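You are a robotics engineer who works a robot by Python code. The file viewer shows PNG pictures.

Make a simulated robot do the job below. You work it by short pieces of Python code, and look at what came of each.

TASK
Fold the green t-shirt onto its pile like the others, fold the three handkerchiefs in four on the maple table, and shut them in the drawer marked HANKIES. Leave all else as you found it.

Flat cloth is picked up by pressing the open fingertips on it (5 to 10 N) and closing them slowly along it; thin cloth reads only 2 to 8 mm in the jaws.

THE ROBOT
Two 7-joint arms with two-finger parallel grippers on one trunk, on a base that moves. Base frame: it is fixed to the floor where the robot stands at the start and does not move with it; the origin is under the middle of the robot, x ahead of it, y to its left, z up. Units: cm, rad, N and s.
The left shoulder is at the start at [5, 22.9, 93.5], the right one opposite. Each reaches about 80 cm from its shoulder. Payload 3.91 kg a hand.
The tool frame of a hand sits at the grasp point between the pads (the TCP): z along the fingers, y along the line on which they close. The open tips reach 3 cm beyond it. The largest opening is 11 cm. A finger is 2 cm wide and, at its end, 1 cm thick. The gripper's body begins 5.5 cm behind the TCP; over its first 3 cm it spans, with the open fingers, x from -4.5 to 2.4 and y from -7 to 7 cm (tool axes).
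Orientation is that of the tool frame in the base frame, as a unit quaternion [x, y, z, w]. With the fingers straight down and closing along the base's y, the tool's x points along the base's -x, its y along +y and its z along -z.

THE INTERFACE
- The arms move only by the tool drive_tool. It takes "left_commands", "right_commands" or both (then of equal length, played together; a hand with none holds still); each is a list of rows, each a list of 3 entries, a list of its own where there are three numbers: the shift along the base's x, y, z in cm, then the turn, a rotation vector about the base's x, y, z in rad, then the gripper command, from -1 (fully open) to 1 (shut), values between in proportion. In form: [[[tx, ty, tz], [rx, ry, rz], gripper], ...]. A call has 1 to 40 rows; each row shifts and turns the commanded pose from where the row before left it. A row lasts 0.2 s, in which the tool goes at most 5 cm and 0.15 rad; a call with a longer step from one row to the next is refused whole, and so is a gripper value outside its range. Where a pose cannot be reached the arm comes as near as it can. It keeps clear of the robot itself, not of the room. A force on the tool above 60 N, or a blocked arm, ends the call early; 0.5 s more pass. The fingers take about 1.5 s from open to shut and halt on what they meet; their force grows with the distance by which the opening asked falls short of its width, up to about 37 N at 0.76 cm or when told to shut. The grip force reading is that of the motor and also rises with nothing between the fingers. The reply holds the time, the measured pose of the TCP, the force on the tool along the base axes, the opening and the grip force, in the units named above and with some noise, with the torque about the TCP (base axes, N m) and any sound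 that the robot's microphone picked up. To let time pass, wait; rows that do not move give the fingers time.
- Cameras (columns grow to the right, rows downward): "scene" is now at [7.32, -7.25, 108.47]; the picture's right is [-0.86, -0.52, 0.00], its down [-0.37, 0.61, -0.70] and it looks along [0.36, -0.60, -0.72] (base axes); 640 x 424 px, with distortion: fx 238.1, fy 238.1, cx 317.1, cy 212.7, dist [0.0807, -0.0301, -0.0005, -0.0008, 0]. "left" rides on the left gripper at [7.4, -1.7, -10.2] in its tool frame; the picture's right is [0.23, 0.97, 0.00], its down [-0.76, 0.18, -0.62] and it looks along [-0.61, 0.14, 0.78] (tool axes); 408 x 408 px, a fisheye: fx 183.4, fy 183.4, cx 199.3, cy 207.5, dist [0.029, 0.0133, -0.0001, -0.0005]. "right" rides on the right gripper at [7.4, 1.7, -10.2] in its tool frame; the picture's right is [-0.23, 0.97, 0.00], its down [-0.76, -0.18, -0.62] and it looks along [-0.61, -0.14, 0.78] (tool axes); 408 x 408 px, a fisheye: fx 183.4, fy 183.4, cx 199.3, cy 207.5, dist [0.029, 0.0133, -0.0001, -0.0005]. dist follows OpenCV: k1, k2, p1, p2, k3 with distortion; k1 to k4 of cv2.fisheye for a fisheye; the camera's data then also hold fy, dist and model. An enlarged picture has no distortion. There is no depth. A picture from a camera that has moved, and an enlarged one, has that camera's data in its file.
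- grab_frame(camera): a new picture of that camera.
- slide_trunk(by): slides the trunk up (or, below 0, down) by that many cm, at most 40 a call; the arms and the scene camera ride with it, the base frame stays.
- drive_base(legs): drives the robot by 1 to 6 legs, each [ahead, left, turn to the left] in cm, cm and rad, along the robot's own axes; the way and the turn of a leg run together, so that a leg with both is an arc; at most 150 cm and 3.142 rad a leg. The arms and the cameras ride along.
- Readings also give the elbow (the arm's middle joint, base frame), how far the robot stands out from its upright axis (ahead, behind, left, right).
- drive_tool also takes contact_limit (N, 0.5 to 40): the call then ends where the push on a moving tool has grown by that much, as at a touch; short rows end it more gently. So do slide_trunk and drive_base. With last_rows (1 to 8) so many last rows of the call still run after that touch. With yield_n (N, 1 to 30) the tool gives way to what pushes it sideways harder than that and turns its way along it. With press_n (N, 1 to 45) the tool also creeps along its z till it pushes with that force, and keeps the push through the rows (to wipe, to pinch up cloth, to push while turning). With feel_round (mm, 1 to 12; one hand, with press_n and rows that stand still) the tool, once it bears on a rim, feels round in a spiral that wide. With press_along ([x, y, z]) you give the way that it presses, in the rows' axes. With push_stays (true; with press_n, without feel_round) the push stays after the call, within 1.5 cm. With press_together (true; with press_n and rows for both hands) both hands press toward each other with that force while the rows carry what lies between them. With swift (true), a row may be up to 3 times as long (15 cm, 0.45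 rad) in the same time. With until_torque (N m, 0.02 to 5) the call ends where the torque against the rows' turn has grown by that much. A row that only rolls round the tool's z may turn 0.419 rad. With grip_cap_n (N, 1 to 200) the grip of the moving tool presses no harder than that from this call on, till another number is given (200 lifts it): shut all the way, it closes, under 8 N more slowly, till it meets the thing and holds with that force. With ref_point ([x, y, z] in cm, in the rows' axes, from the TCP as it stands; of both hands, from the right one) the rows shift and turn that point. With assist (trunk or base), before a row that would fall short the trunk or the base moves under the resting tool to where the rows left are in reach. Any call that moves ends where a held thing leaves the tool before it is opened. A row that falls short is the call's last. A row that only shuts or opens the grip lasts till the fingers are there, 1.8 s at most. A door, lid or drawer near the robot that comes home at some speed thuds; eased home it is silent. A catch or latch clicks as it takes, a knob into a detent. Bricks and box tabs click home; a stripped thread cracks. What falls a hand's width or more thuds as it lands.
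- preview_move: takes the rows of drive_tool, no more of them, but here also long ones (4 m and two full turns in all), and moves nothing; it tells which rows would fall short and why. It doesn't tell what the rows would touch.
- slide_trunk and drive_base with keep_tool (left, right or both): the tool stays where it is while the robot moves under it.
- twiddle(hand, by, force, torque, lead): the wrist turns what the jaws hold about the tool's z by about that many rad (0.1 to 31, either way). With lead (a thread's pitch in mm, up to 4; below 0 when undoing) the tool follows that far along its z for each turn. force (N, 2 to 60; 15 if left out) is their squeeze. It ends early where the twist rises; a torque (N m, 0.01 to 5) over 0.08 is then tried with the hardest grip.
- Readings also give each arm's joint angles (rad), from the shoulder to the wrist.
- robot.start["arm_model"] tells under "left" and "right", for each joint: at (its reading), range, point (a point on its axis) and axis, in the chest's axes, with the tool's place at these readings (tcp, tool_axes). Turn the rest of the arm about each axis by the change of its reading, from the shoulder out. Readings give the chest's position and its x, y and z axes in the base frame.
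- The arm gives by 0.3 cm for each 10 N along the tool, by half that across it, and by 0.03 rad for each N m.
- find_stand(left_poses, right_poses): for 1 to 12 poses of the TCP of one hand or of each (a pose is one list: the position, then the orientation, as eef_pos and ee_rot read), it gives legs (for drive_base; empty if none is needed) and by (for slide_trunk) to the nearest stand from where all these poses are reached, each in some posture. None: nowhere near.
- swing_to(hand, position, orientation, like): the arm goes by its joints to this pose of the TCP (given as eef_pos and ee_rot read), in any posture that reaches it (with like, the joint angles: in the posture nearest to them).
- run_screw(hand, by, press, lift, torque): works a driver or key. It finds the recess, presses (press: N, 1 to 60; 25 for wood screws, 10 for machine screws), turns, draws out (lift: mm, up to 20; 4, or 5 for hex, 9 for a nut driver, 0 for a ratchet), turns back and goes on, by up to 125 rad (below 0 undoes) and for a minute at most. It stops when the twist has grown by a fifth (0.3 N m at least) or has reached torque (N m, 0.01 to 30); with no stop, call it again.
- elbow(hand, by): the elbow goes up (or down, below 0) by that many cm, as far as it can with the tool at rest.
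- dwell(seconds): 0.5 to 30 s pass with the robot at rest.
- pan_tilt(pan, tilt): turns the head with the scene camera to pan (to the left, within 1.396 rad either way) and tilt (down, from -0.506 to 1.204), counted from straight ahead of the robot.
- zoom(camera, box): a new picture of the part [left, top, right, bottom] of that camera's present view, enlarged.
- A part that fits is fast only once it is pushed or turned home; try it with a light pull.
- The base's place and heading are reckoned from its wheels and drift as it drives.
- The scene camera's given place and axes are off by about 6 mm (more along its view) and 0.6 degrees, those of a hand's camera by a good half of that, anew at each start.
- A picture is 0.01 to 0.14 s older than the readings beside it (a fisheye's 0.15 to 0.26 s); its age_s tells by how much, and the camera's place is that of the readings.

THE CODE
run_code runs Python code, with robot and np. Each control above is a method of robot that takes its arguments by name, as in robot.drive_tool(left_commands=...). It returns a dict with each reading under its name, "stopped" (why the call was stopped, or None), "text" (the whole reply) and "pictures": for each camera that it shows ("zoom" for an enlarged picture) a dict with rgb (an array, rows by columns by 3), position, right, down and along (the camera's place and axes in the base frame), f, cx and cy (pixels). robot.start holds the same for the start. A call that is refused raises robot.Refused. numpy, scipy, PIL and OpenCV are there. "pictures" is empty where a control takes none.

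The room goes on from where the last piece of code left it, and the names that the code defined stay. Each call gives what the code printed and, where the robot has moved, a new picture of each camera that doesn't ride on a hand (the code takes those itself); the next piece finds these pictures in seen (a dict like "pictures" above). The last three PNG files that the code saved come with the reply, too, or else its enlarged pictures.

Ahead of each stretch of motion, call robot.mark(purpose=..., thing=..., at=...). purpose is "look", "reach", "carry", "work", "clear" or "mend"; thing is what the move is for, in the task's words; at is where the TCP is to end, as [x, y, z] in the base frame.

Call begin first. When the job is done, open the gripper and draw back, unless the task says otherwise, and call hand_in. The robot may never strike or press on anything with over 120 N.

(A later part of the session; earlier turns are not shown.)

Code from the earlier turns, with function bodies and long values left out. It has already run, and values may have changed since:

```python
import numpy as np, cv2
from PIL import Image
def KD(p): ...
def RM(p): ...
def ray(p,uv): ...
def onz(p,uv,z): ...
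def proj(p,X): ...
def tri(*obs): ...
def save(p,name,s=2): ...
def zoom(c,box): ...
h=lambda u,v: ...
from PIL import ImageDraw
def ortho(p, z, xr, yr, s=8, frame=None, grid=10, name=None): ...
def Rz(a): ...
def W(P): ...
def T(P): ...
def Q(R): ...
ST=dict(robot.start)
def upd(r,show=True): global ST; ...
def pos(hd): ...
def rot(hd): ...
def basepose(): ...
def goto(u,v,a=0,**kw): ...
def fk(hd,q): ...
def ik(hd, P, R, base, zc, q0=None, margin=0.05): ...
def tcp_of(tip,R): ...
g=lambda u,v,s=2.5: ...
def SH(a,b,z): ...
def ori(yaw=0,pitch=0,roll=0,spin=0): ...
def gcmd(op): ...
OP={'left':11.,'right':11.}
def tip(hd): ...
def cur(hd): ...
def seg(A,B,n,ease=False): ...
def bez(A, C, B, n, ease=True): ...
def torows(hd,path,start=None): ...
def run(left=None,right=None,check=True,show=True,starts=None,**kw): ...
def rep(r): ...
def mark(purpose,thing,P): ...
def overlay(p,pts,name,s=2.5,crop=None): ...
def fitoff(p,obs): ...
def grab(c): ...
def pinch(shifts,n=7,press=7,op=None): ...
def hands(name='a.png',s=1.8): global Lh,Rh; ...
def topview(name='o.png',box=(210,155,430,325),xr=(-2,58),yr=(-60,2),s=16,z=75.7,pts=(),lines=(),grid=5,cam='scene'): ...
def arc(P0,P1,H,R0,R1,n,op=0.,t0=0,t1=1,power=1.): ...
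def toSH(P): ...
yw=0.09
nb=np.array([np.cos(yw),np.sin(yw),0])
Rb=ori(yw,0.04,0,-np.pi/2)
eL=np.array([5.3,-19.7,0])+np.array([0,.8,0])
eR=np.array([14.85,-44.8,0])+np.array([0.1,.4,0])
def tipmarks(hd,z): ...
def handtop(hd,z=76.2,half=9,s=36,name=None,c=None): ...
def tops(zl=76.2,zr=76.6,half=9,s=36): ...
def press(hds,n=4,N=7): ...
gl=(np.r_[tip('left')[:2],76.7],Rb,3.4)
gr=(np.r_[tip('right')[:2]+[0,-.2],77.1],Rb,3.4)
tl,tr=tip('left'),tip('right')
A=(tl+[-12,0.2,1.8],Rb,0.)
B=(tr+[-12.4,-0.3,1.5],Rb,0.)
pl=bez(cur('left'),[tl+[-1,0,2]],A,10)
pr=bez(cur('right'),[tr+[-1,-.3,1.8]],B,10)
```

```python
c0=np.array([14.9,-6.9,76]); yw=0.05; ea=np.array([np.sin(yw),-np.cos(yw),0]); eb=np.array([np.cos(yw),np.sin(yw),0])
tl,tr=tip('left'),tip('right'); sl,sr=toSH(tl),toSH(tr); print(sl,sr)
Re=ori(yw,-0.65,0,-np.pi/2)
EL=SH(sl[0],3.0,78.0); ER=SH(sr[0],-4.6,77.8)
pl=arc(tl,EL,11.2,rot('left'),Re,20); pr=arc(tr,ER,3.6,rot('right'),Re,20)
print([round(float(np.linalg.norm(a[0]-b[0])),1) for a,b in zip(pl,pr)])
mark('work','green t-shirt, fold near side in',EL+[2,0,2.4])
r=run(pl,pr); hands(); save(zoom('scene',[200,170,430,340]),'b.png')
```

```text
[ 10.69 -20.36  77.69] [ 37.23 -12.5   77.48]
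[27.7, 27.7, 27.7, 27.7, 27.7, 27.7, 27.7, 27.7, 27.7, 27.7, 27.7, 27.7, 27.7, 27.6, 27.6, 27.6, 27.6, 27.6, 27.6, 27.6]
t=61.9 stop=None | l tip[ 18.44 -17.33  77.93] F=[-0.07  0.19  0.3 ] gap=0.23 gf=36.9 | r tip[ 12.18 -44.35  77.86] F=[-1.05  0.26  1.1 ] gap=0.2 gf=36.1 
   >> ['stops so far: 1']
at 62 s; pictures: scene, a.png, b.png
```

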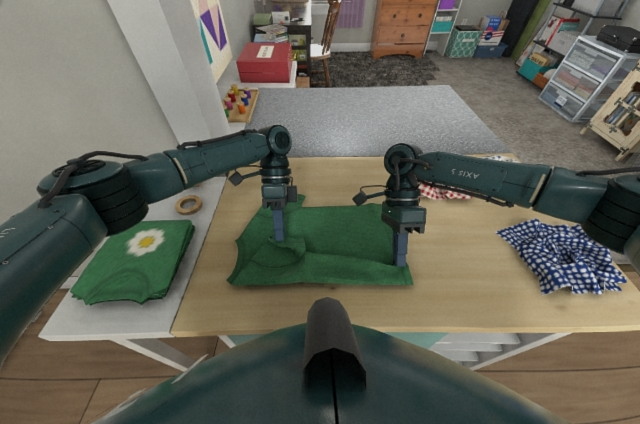

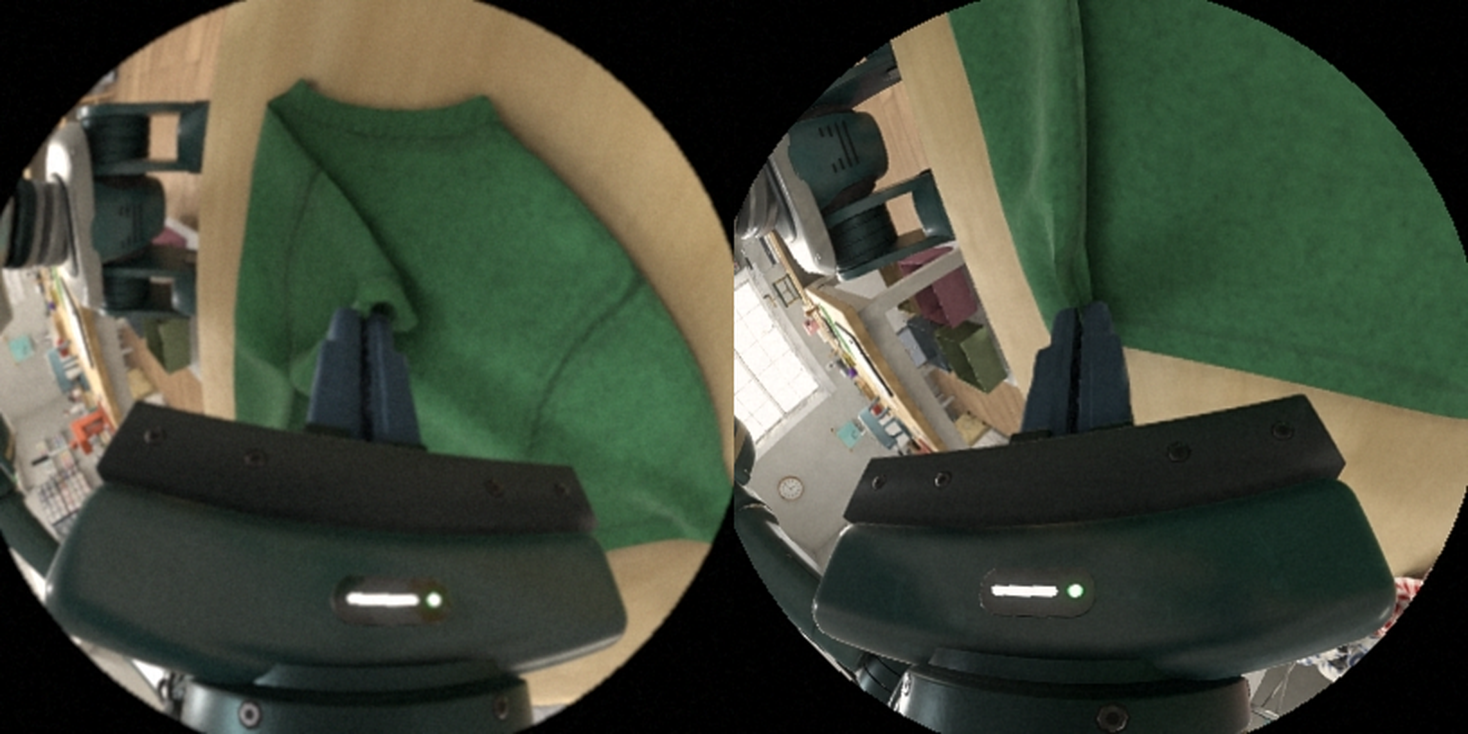

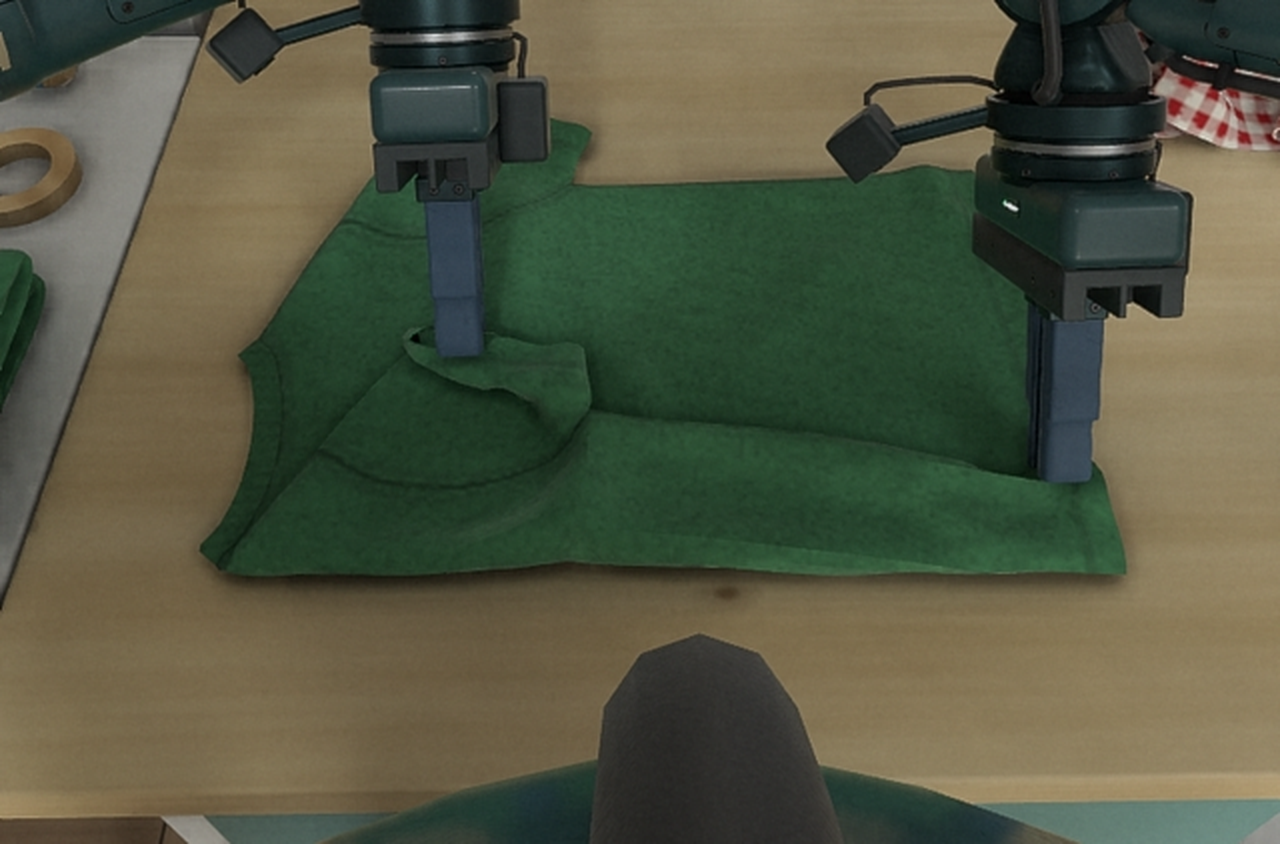

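```python
Z=topview(z=76.5,box=(200,175,430,340),xr=(-2,44),yr=(-55,0),s=20,lines=[(SH(0,-8.5,0),SH(41,-8.5,0)),(SH(0,0,0),SH(41,0,0)),(SH(0,8.5,0),SH(41,8.5,0))])
save(zoom('scene',[255,222,315,262]),'b.png')
```

```text
at 62 s; pictures: o.png, b.png
```

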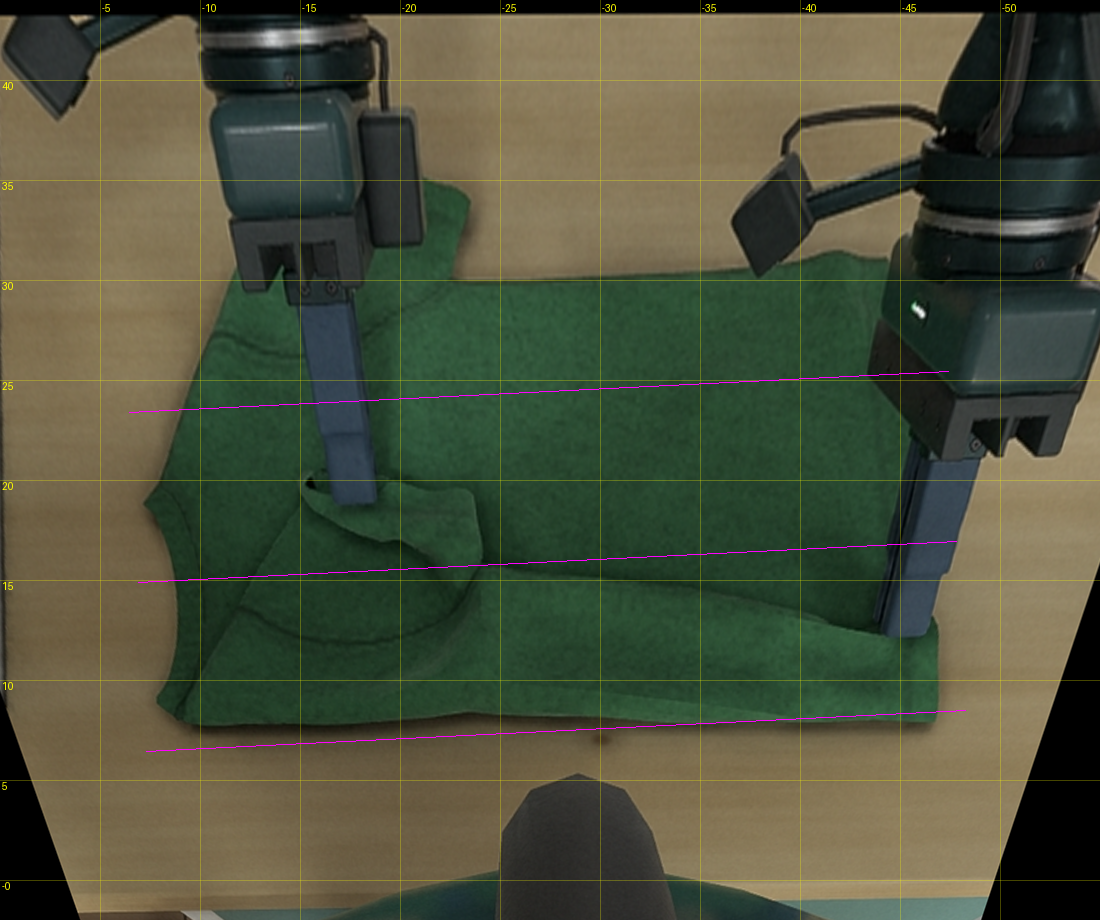

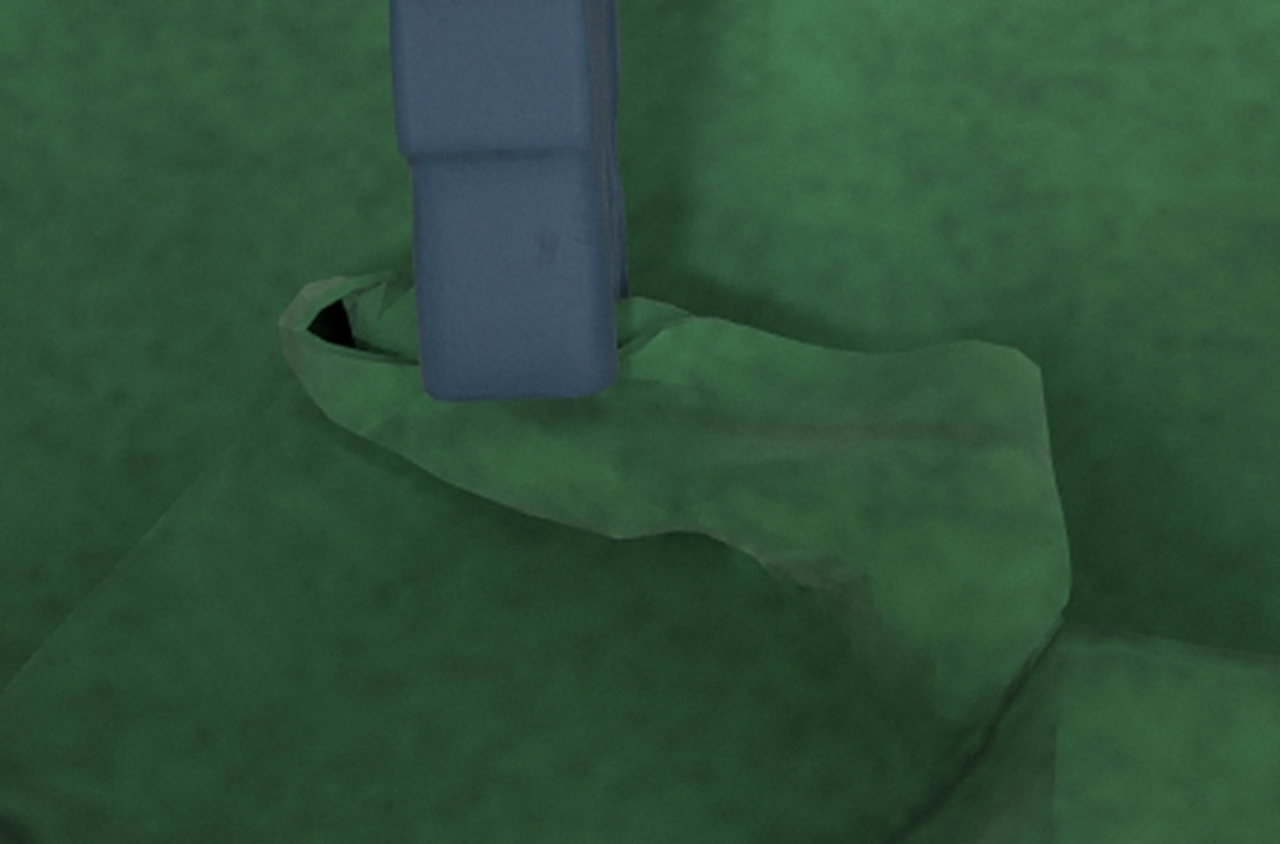

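```python
c0=np.array([13.95,-7.5,76]); yw=0.055; ea=np.array([np.sin(yw),-np.cos(yw),0]); eb=np.array([np.cos(yw),np.sin(yw),0])
tl,tr=tip('left'),tip('right'); sl,sr=toSH(tl),toSH(tr); print(sl,sr)
Rt=ori(yw,-0.15,0,-np.pi/2)
TL=(SH(sl[0],-9.2,87.6),Rt,0.); TR=(SH(sr[0],-8.6,80.7),Rt,0.)
EL=(SH(sl[0],2.2,78.0),Re,0.); ER=(SH(sr[0],-4.7,77.8),Re,0.)
pl=bez(cur('left'),[SH(sl[0],-2,85)],TL,9)+seg(TL,EL,10,True); pr=bez(cur('right'),[SH(sr[0],-6,80)],TR,9)+seg(TR,ER,10,True)
print([round(float(np.linalg.norm(a[0]-b[0])),1) for a,b in zip(pl,pr)])
mark('mend','green t-shirt, reset near fold line',EL[0]+[2,0,2.4])
r=run(pl,pr); hands()
Z=topview(z=76.5,box=(200,175,430,340),xr=(-2,44),yr=(-55,0),s=20,lines=[(SH(0,-8.5,0),SH(41,-8.5,0)),(SH(0,0,0),SH(41,0,0)),(SH(0,8.5,0),SH(41,8.5,0))])
```

```text
[10.06  3.95 77.93] [36.7  -3.79 77.86]
[27.6, 27.5, 27.3, 27.3, 27.2, 27.3, 27.4, 27.4, 27.5, 27.4, 27.3, 27.2, 27.1, 27.1, 27.1, 27.2, 27.3, 27.4, 27.5]
t=66.2 stop=None | l tip[ 16.69 -17.55  78.03] F=[0.09 0.35 0.  ] gap=0.23 gf=37.1 | r tip[ 11.23 -44.37  77.83] F=[-0.77  0.36  1.1 ] gap=0.2 gf=36.2 
   >> ['stops so far: 1']
at 66 s; pictures: scene, a.png, o.png
```

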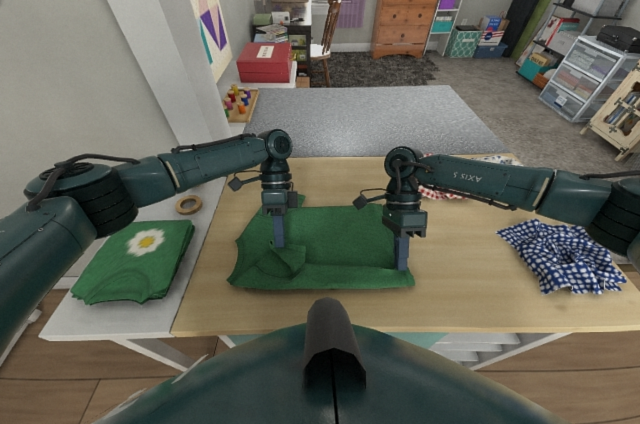

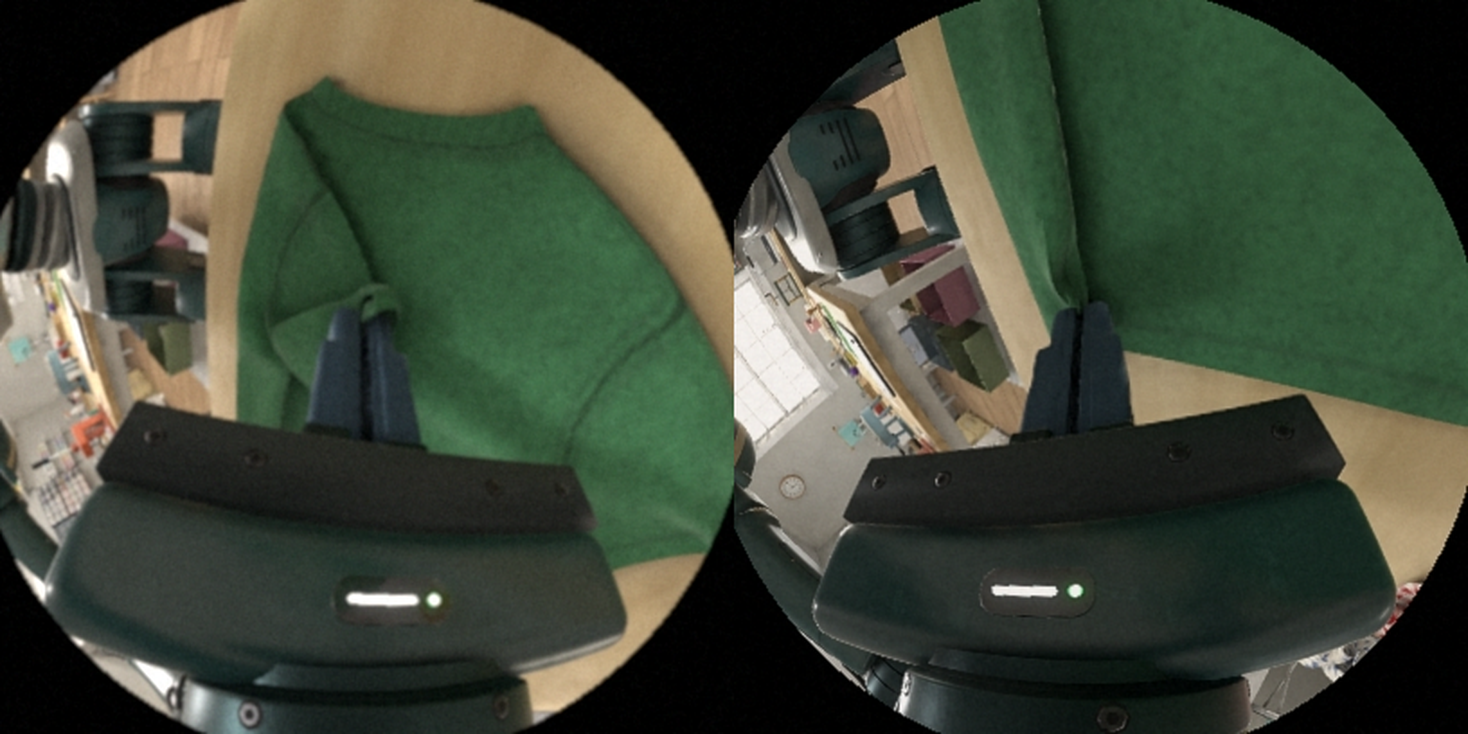

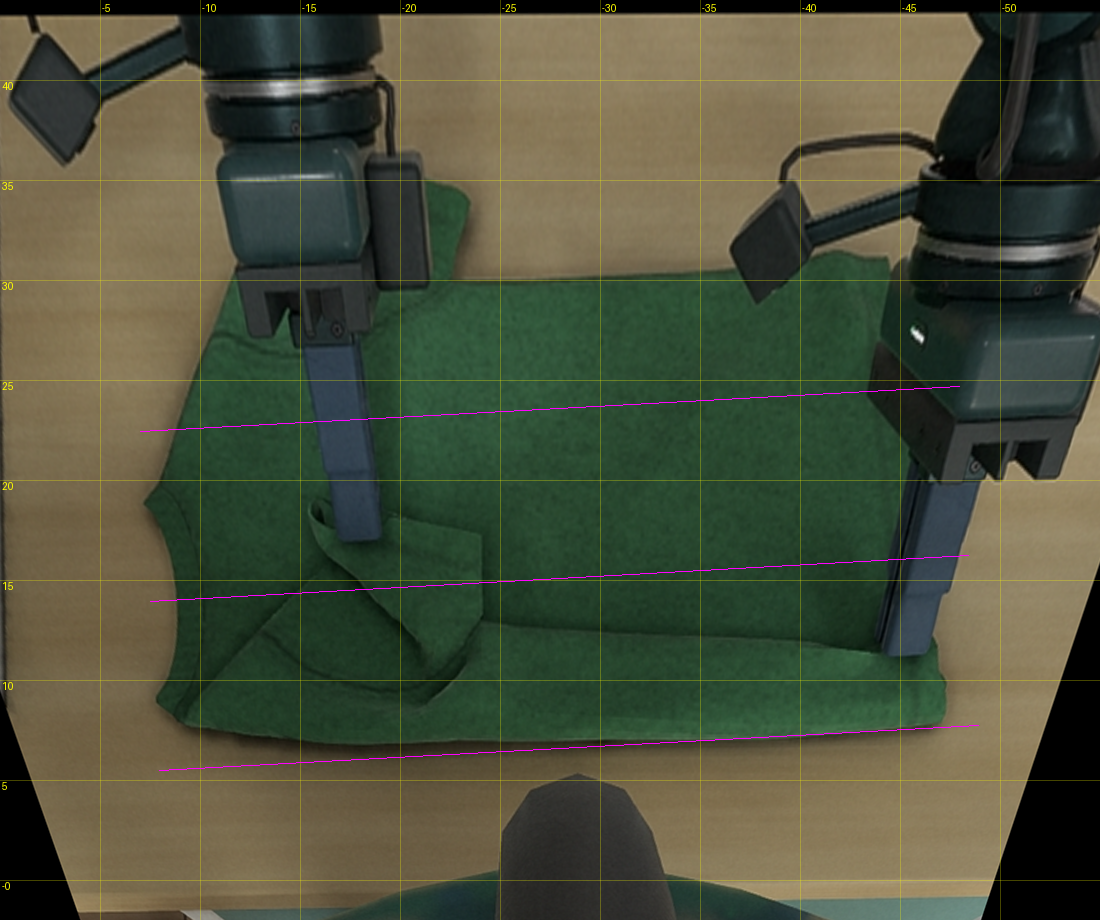

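```python
R0_=ori(yw,0.1,0,-np.pi/2)
OL=(SH(11.2,-18.0,83.2),R0_,0.); OR=(SH(37.2,-11.6,78.8),R0_,0.)
TL=(SH(11.2,-8.5,86.8),Rt,0.); TR=(SH(37.2,-8.6,80.6),Rt,0.)
EL=(SH(11.2,2.4,78.0),Re,0.); ER=(SH(37.2,-4.7,77.8),Re,0.)
pl=bez(cur('left'),[SH(10.5,-3,86),SH(11,-11,88)],OL,12); pr=bez(cur('right'),[SH(36.8,-6,80),SH(37,-9.5,80.8)],OR,12)
mark('mend','green t-shirt, draw out the near shoulder',OL[0]+[0,0,3])
print([round(float(np.linalg.norm(a[0]-b[0])),1) for a,b in zip(pl,pr)])
r=run(pl,pr); hands()
Z=topview(z=76.3,box=(200,175,430,340),xr=(-2,44),yr=(-55,0),s=20,lines=[(SH(0,-8.5,0),SH(41,-8.5,0)),(SH(0,0,0),SH(41,0,0)),(SH(0,8.5,0),SH(41,8.5,0))])
```

```text
[27.2, 27.1, 26.9, 26.8, 26.8, 26.8, 26.8, 26.8, 26.9, 26.9, 27.0, 27.1]
PREVIEW left hand would fall short: row 12 (row 12: joint 4 at its end (1 is at the shoulder); short by 1.0 cm and 0.035 rad; the last pose is in reach with the trunk moved by 5.0 cm; with assist the robot looks for a place from which the rows are in reach)
Traceback (most recent call last):
  File "code35", line 9, in <module>
    r=run(pl,pr); hands()
  File "code13", line 42, in run
    if check!='warn': raise Exception('not in reach')
                      ^^^^^^^^^^^^^^^^^^^^^^^^^^^^^^^
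Exception: not in reach
at 66 s; pictures: scene
```

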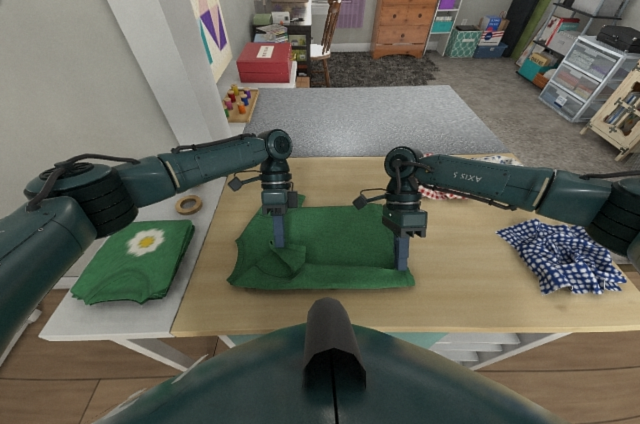

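```python
R0_=ori(yw,-0.12,0,-np.pi/2)
OL=(SH(11.2,-18.0,83.2),R0_,0.); OR=(SH(37.2,-11.6,78.8),R0_,0.)
pl=bez(cur('left'),[SH(10.5,-3,86),SH(11,-11,88)],OL,12); pr=bez(cur('right'),[SH(36.8,-6,80),SH(37,-9.5,80.8)],OR,12)
r=run(pl,pr); hands()
Z=topview(z=76.3,box=(200,175,430,340),xr=(-2,44),yr=(-55,0),s=20,lines=[(SH(0,-8.5,0),SH(41,-8.5,0)),(SH(0,0,0),SH(41,0,0)),(SH(0,8.5,0),SH(41,8.5,0))])
```

```text
t=69.1 stop=None | l tip[ -3.44 -19.63  83.17] F=[0.66 0.24 0.  ] gap=0.23 gf=36.8 | r tip[  4.43 -45.33  78.72] F=[0.09 0.35 0.1 ] gap=0.2 gf=35.8 
   >> ['stops so far: 1']
at 69 s; pictures: scene, a.png, o.png
```

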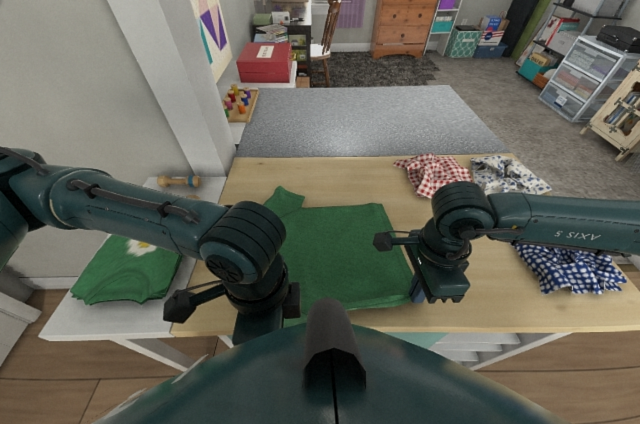

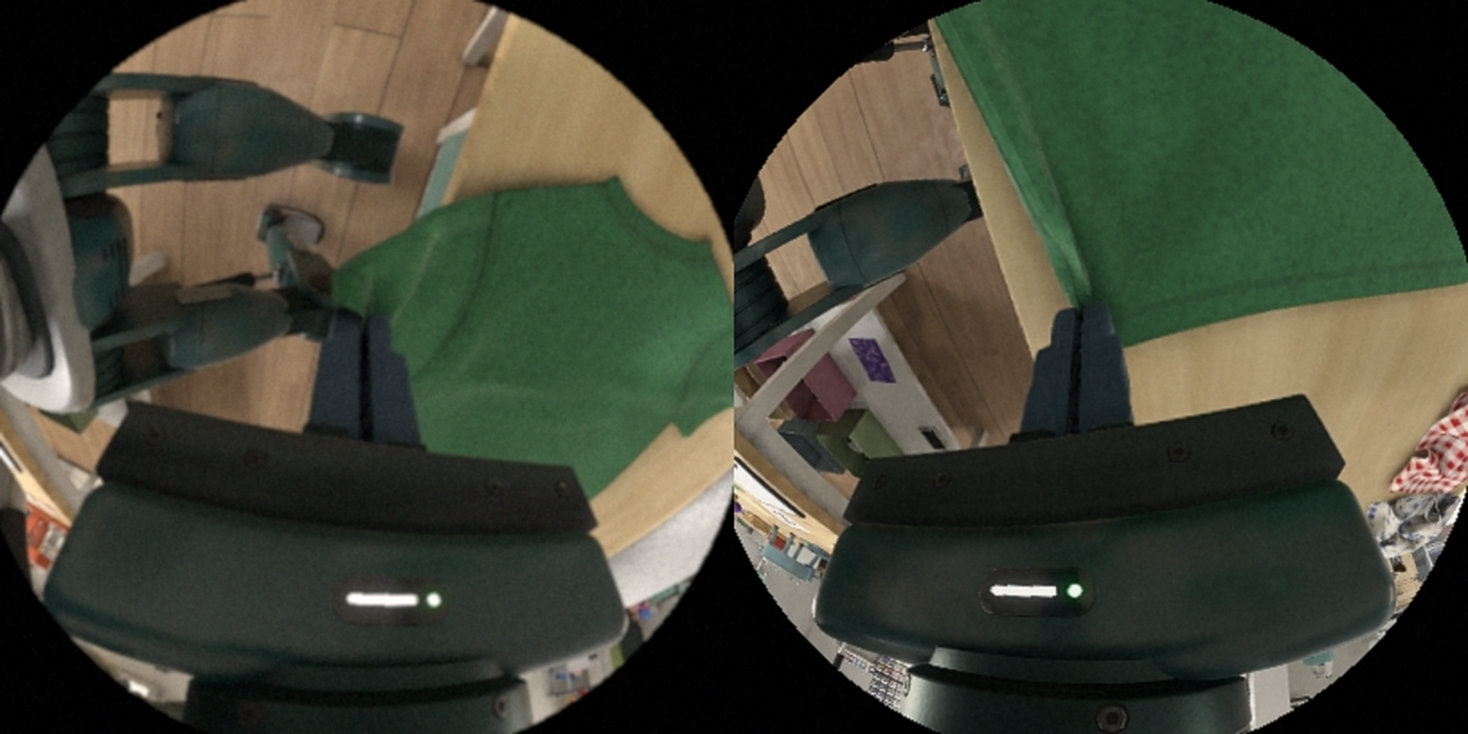

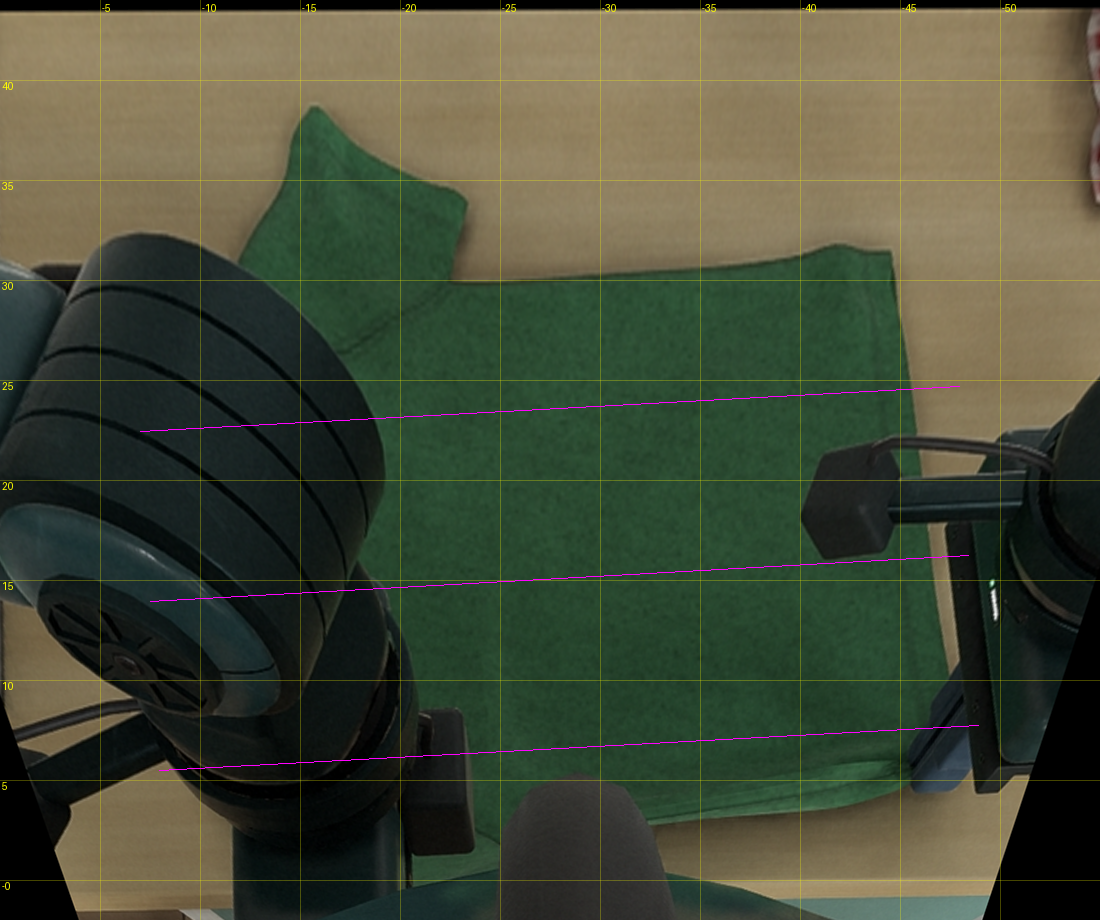

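```python
TL=(SH(11.2,-8.3,86.5),ori(yw,-0.3,0,-np.pi/2),0.); TR=(SH(37.2,-8.4,80.4),ori(yw,-0.3,0,-np.pi/2),0.)
EL=(SH(11.2,2.6,78.0),Re,0.); ER=(SH(37.2,-4.5,77.8),Re,0.)
pl=bez(cur('left'),[SH(11.2,-12,87)],TL,6,False)+seg(TL,EL,10); pr=bez(cur('right'),[SH(37.2,-10,80.5)],TR,6,False)+seg(TR,ER,10)
mark('work','green t-shirt, fold near side in',EL[0]+[2,0,2.4])
r=run(pl,pr); hands()
Z=topview(z=76.5,box=(200,175,430,340),xr=(-2,44),yr=(-55,0),s=20,lines=[(SH(0,-8.5,0),SH(41,-8.5,0)),(SH(0,0,0),SH(41,0,0)),(SH(0,8.5,0),SH(41,8.5,0))])
```

```text
t=73.1 stop=None | l tip[ 17.15 -18.51  78.05] F=[ 0.03 -0.09  0.1 ] gap=0.23 gf=36.8 | r tip[ 11.55 -44.86  77.87] F=[-0.92  0.2   0.9 ] gap=0.2 gf=36.1 
   >> ['stops so far: 1']
at 73 s; pictures: scene, a.png, o.png
```

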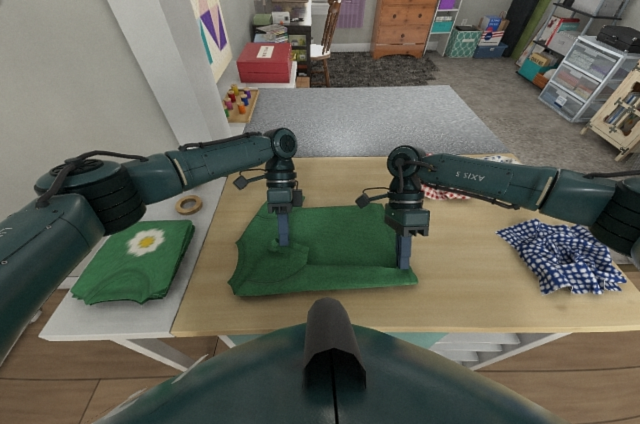

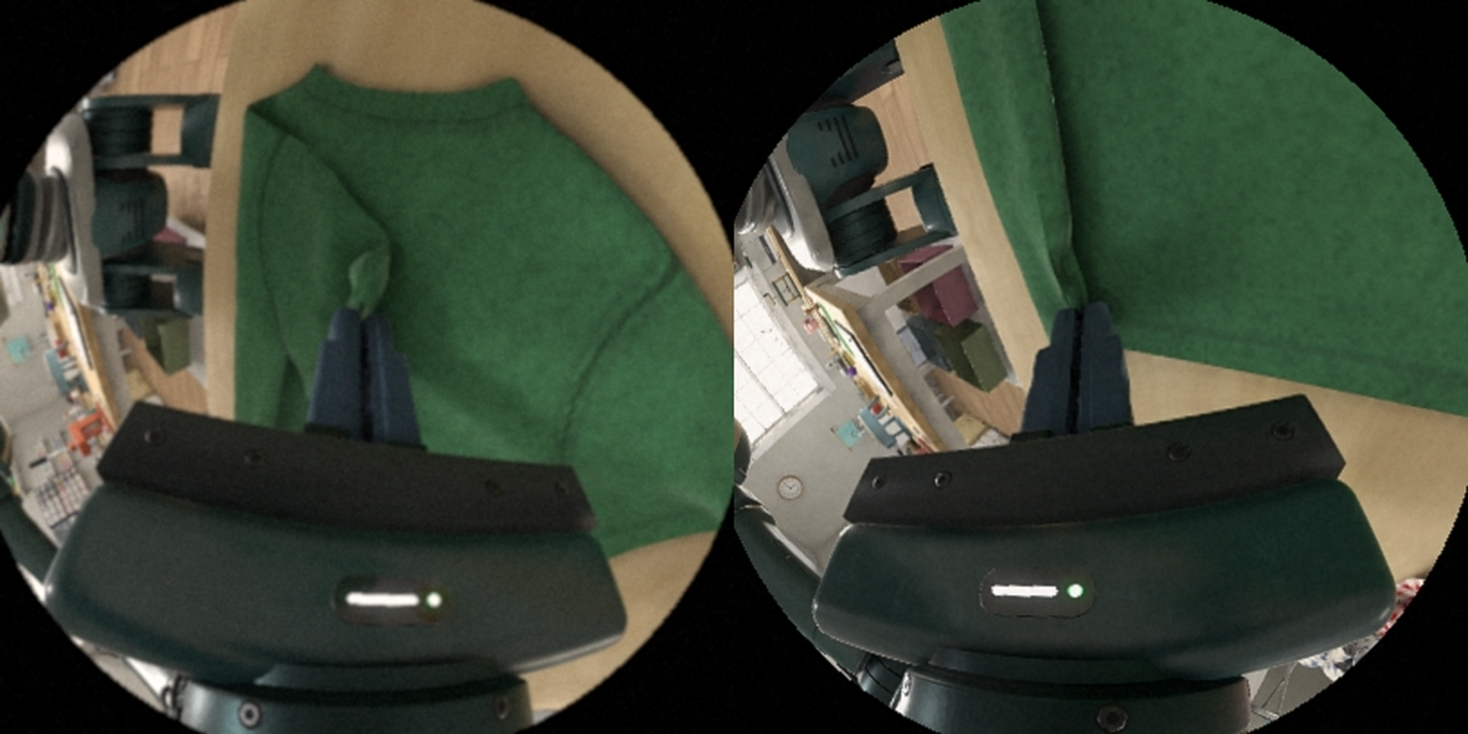

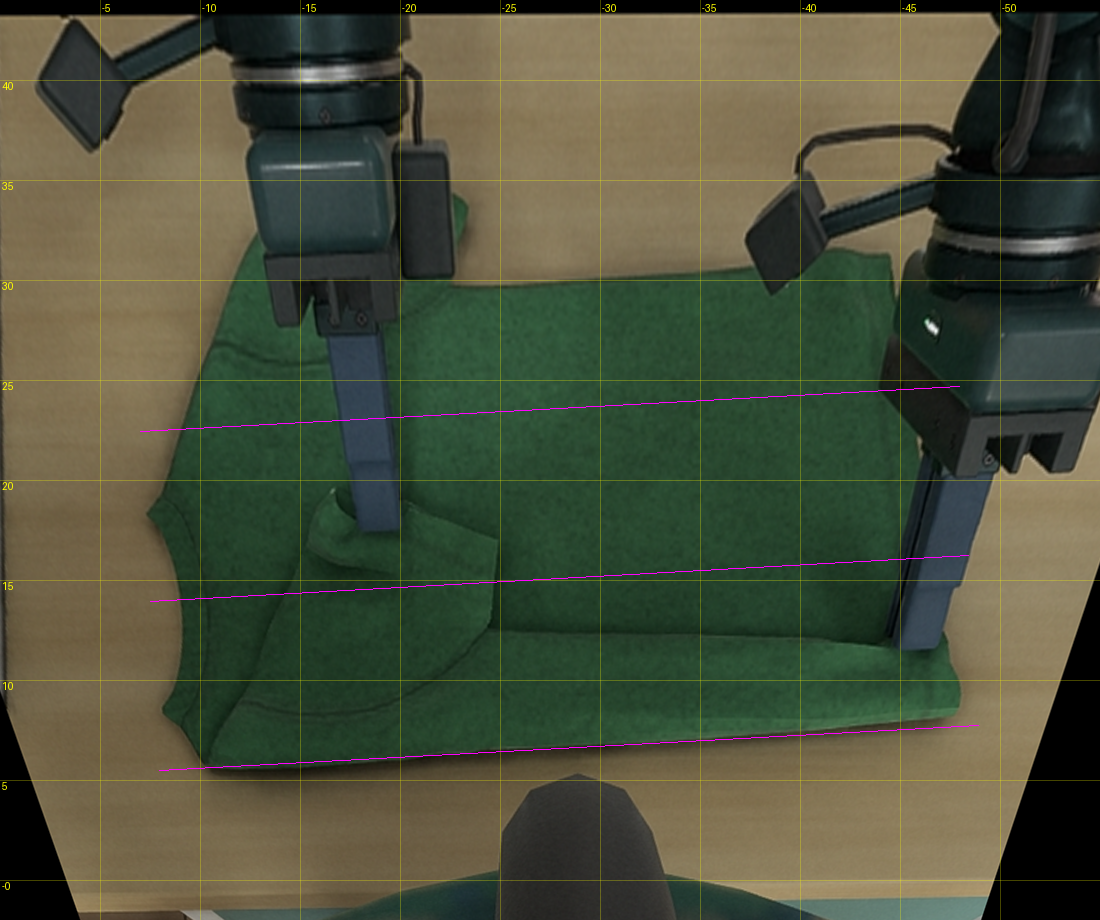

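```python
mark('clear','green t-shirt, near side',tip('left')+[6,0,8])
A=(tip('left')+[0.9,0,0.3],Re,2.4); B=(tip('right')+[0.5,0,0.4],Re,2.4)
pl=seg(cur('left'),A,4); pr=seg(cur('right'),B,4)
A2=(A[0]+[4,0,3.5],Re,3.0); B2=(B[0]+[4,0,3.5],Re,3.0)
pl+=seg(A,A2,3); pr+=seg(B,B2,3)
Rf=ori(yw,-0.03,0,-np.pi/2)
gl=(np.array([35.4,-18.1,79.0]),Rf,3.4); gr=(np.array([31.0,-42.4,79.0]),Rf,3.4)
pl+=bez(A2,[[31,-18,86]],gl,9); pr+=bez(B2,[[25,-43,86]],gr,9)
r=run(pl[:7],pr[:7])
mark('reach','green t-shirt, far cuff and hem corner',gl[0]+[0,0,3])
r=run(pl[7:],pr[7:]); tops(76.2,76.4)
Z=topview(name='b.png',z=76.4,box=(200,175,430,340),xr=(-2,44),yr=(-55,0),s=20,lines=[(SH(0,-8.5,0),SH(41,-8.5,0)),(SH(0,0,0),SH(41,0,0)),(SH(0,8.5,0),SH(41,8.5,0))])
```

```text
t=75.4 stop=None | l tip[ 22.1  -18.57  81.87] F=[ 0.06  0.13 -0.1 ] gap=2.84 gf=0.0 | r tip[ 16.   -44.89  81.71] F=[-0.87  0.64  1.2 ] gap=3.1 gf=0.1 
   >> ['stops so far: 1']
t=77.6 stop=None | l tip[ 35.42 -18.07  78.96] F=[ 0.22 -0.03  0.1 ] gap=3.43 gf=0.1 | r tip[ 30.98 -42.35  79.09] F=[-0.23  0.34  0.3 ] gap=3.4 gf=0.0 
   >> ['stops so far: 1']
at 78 s; pictures: scene, o.png, b.png
```

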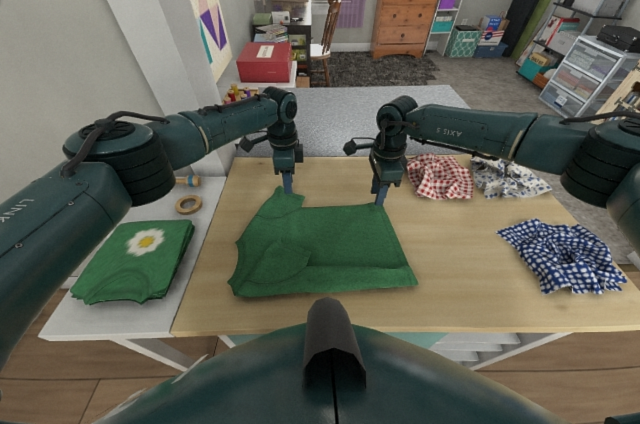

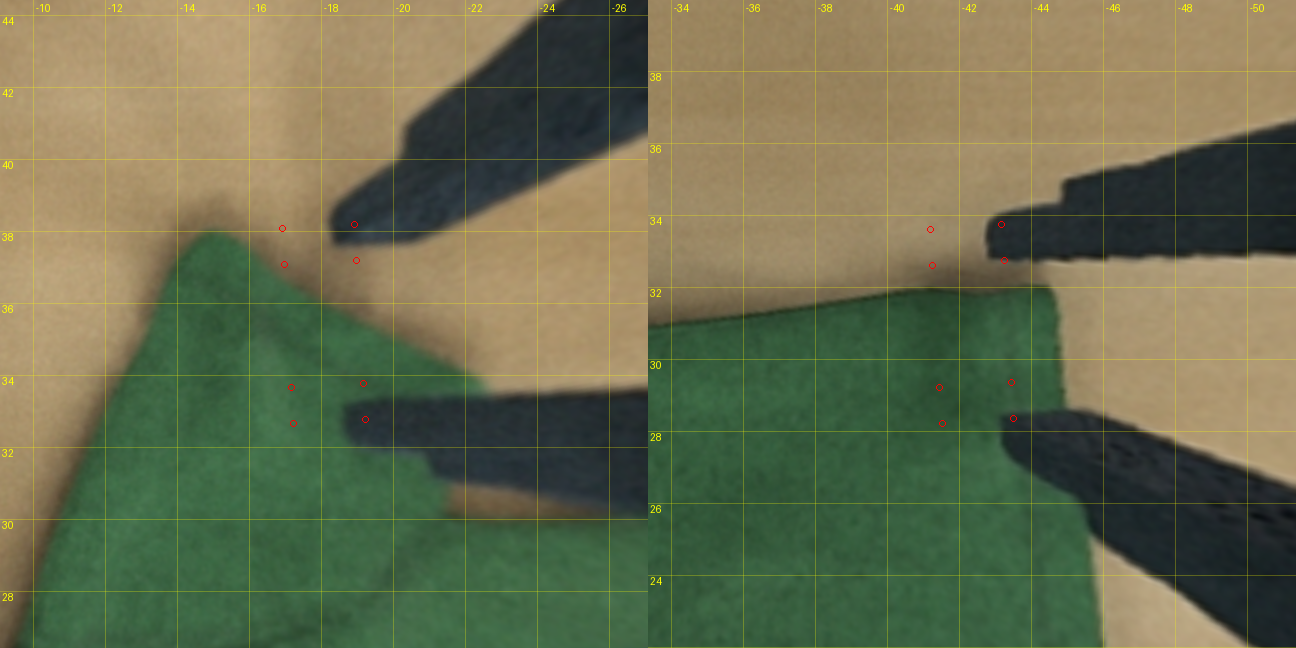

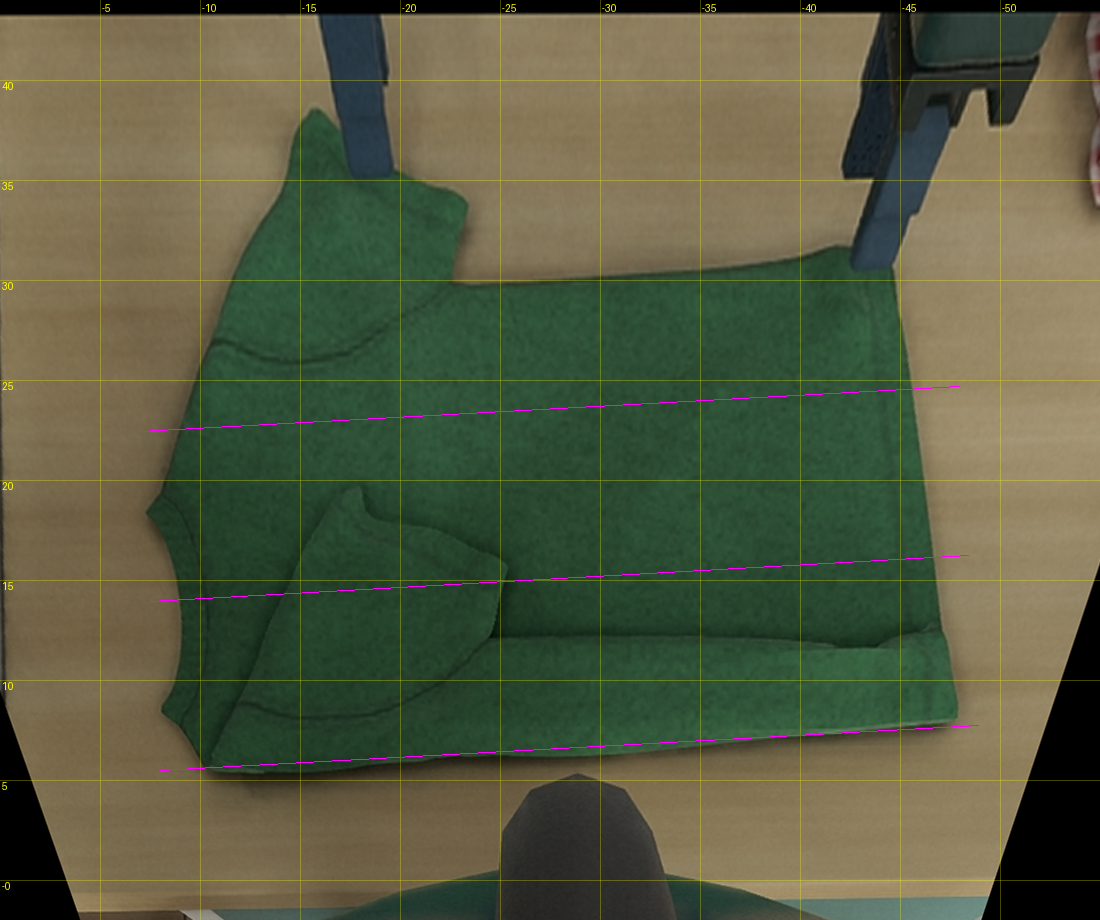

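```python
c0=np.array([13.5,-7.7,76]); yw=0.072; ea=np.array([np.sin(yw),-np.cos(yw),0]); eb=np.array([np.cos(yw),np.sin(yw),0])
mark('work','green t-shirt, pinch far cuff and hem',[34,-18.1,79])
gl=(np.array([35.5,-18.0,76.7]),Rf,3.4); gr=(np.array([31.3,-42.6,76.9]),Rf,3.4)
r=run(seg(cur('left'),gl,3),seg(cur('right'),gr,3))
r=press(['left','right'])
r=pinch({'left':-1.5*eb,'right':-1.5*eb},n=6); hands()
print(toSH(tip('left')),toSH(tip('right')))
```

```text
t=78.6 stop=None | l tip[ 35.5  -17.97  76.64] F=[0.28 0.1  0.1 ] gap=3.43 gf=0.1 | r tip[ 31.33 -42.61  76.81] F=[0.12 0.26 0.2 ] gap=3.4 gf=0.0 
   >> ['stops so far: 1']
t=79.8 stop=None | l tip[ 35.51 -17.99  76.03] F=[0.08 0.67 6.9 ] gap=3.43 gf=0.2 | r tip[ 31.35 -42.58  76.23] F=[-0.2  -0.61  7.2 ] gap=3.4 gf=0.1 
   >> ['stops so far: 1']
t=81.6 stop=None | l tip[ 34.16 -18.18  76.05] F=[2.43 0.35 7.9 ] gap=0.23 gf=37.4 | r tip[ 29.95 -42.7   76.29] F=[1.79 0.34 6.8 ] gap=0.23 gf=37.5 
   >> ['stops so far: 1']
[11.93 19.85 76.05] [36.09 13.89 76.29]
at 82 s; pictures: scene, a.png
```

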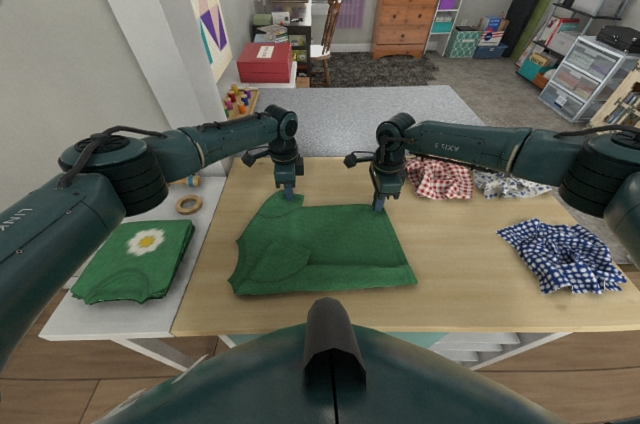

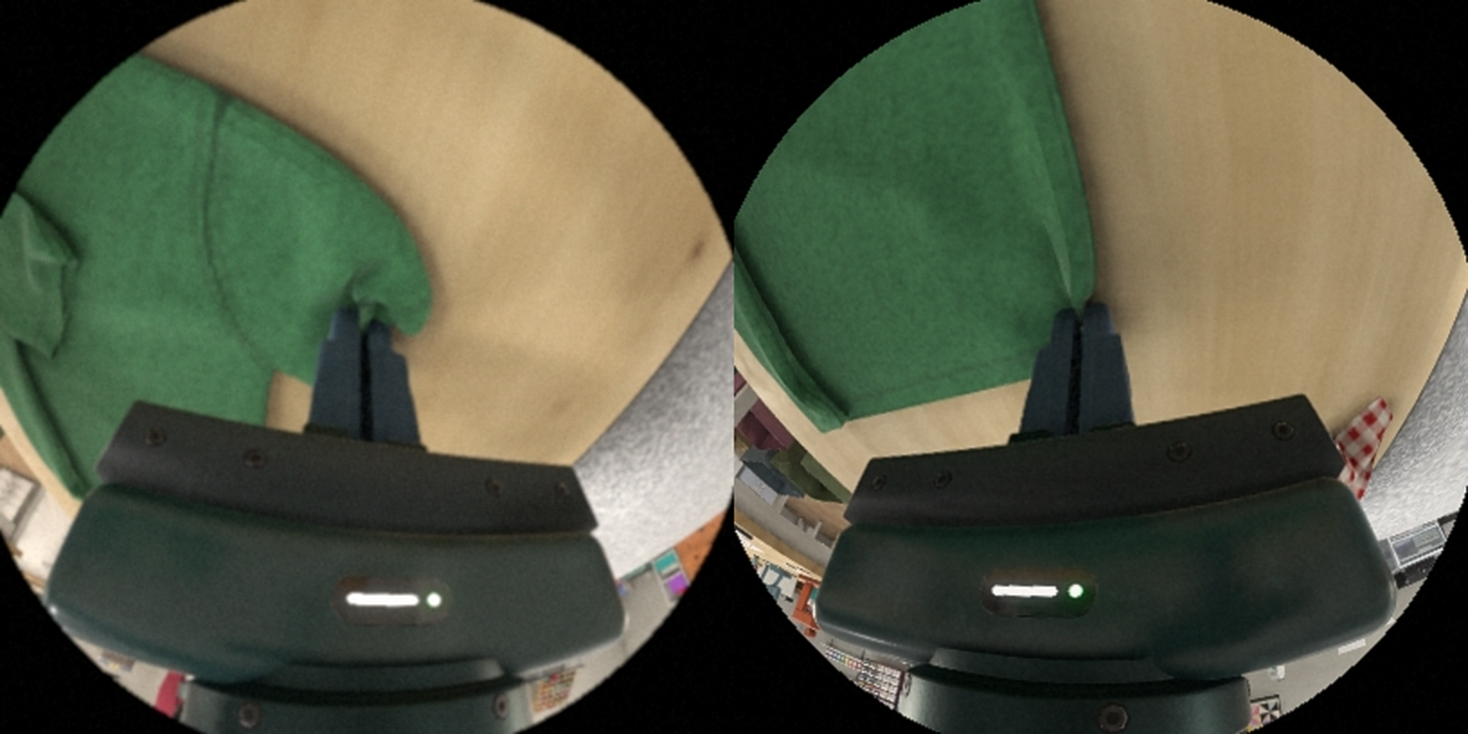

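```python
Rt=ori(yw,0.3,0,-np.pi/2); Re=ori(yw,0.68,0,-np.pi/2)
aL,aR=11.9,36.3
TL=(SH(aL,8.3,86.2),Rt,0.); TR=(SH(aR,8.8,80.7),Rt,0.)
EL=(SH(aL,-2.4,78.4),Re,0.); ER=(SH(aR,4.8,77.9),Re,0.)
pl=bez(cur('left'),[SH(aL,19.5,82),SH(aL,13.5,86.6)],TL,10,False)+seg(TL,EL,10); pr=bez(cur('right'),[SH(aR,13.7,79),SH(aR,11,80.9)],TR,10,False)+seg(TR,ER,10)
mark('work','green t-shirt, fold far side in',EL[0]+[-2,0,2.4])
r=run(pl,pr); hands()
Z=topview(z=76.5,box=(200,175,430,340),xr=(-2,44),yr=(-55,0),s=20,lines=[(SH(0,-8.5,0),SH(41,-8.5,0)),(SH(0,0,0),SH(41,0,0)),(SH(0,8.5,0),SH(41,8.5,0))])
```

```text
t=86.1 stop=None | l tip[ 11.78 -19.72  77.98] F=[ 0.38  0.14 -0.1 ] gap=0.23 gf=37.0 | r tip[ 20.79 -43.56  77.5 ] F=[ 1.61 -0.05 -0.9 ] gap=0.23 gf=37.1 
   >> ['stops so far: 1']
at 86 s; pictures: scene, a.png, o.png
```

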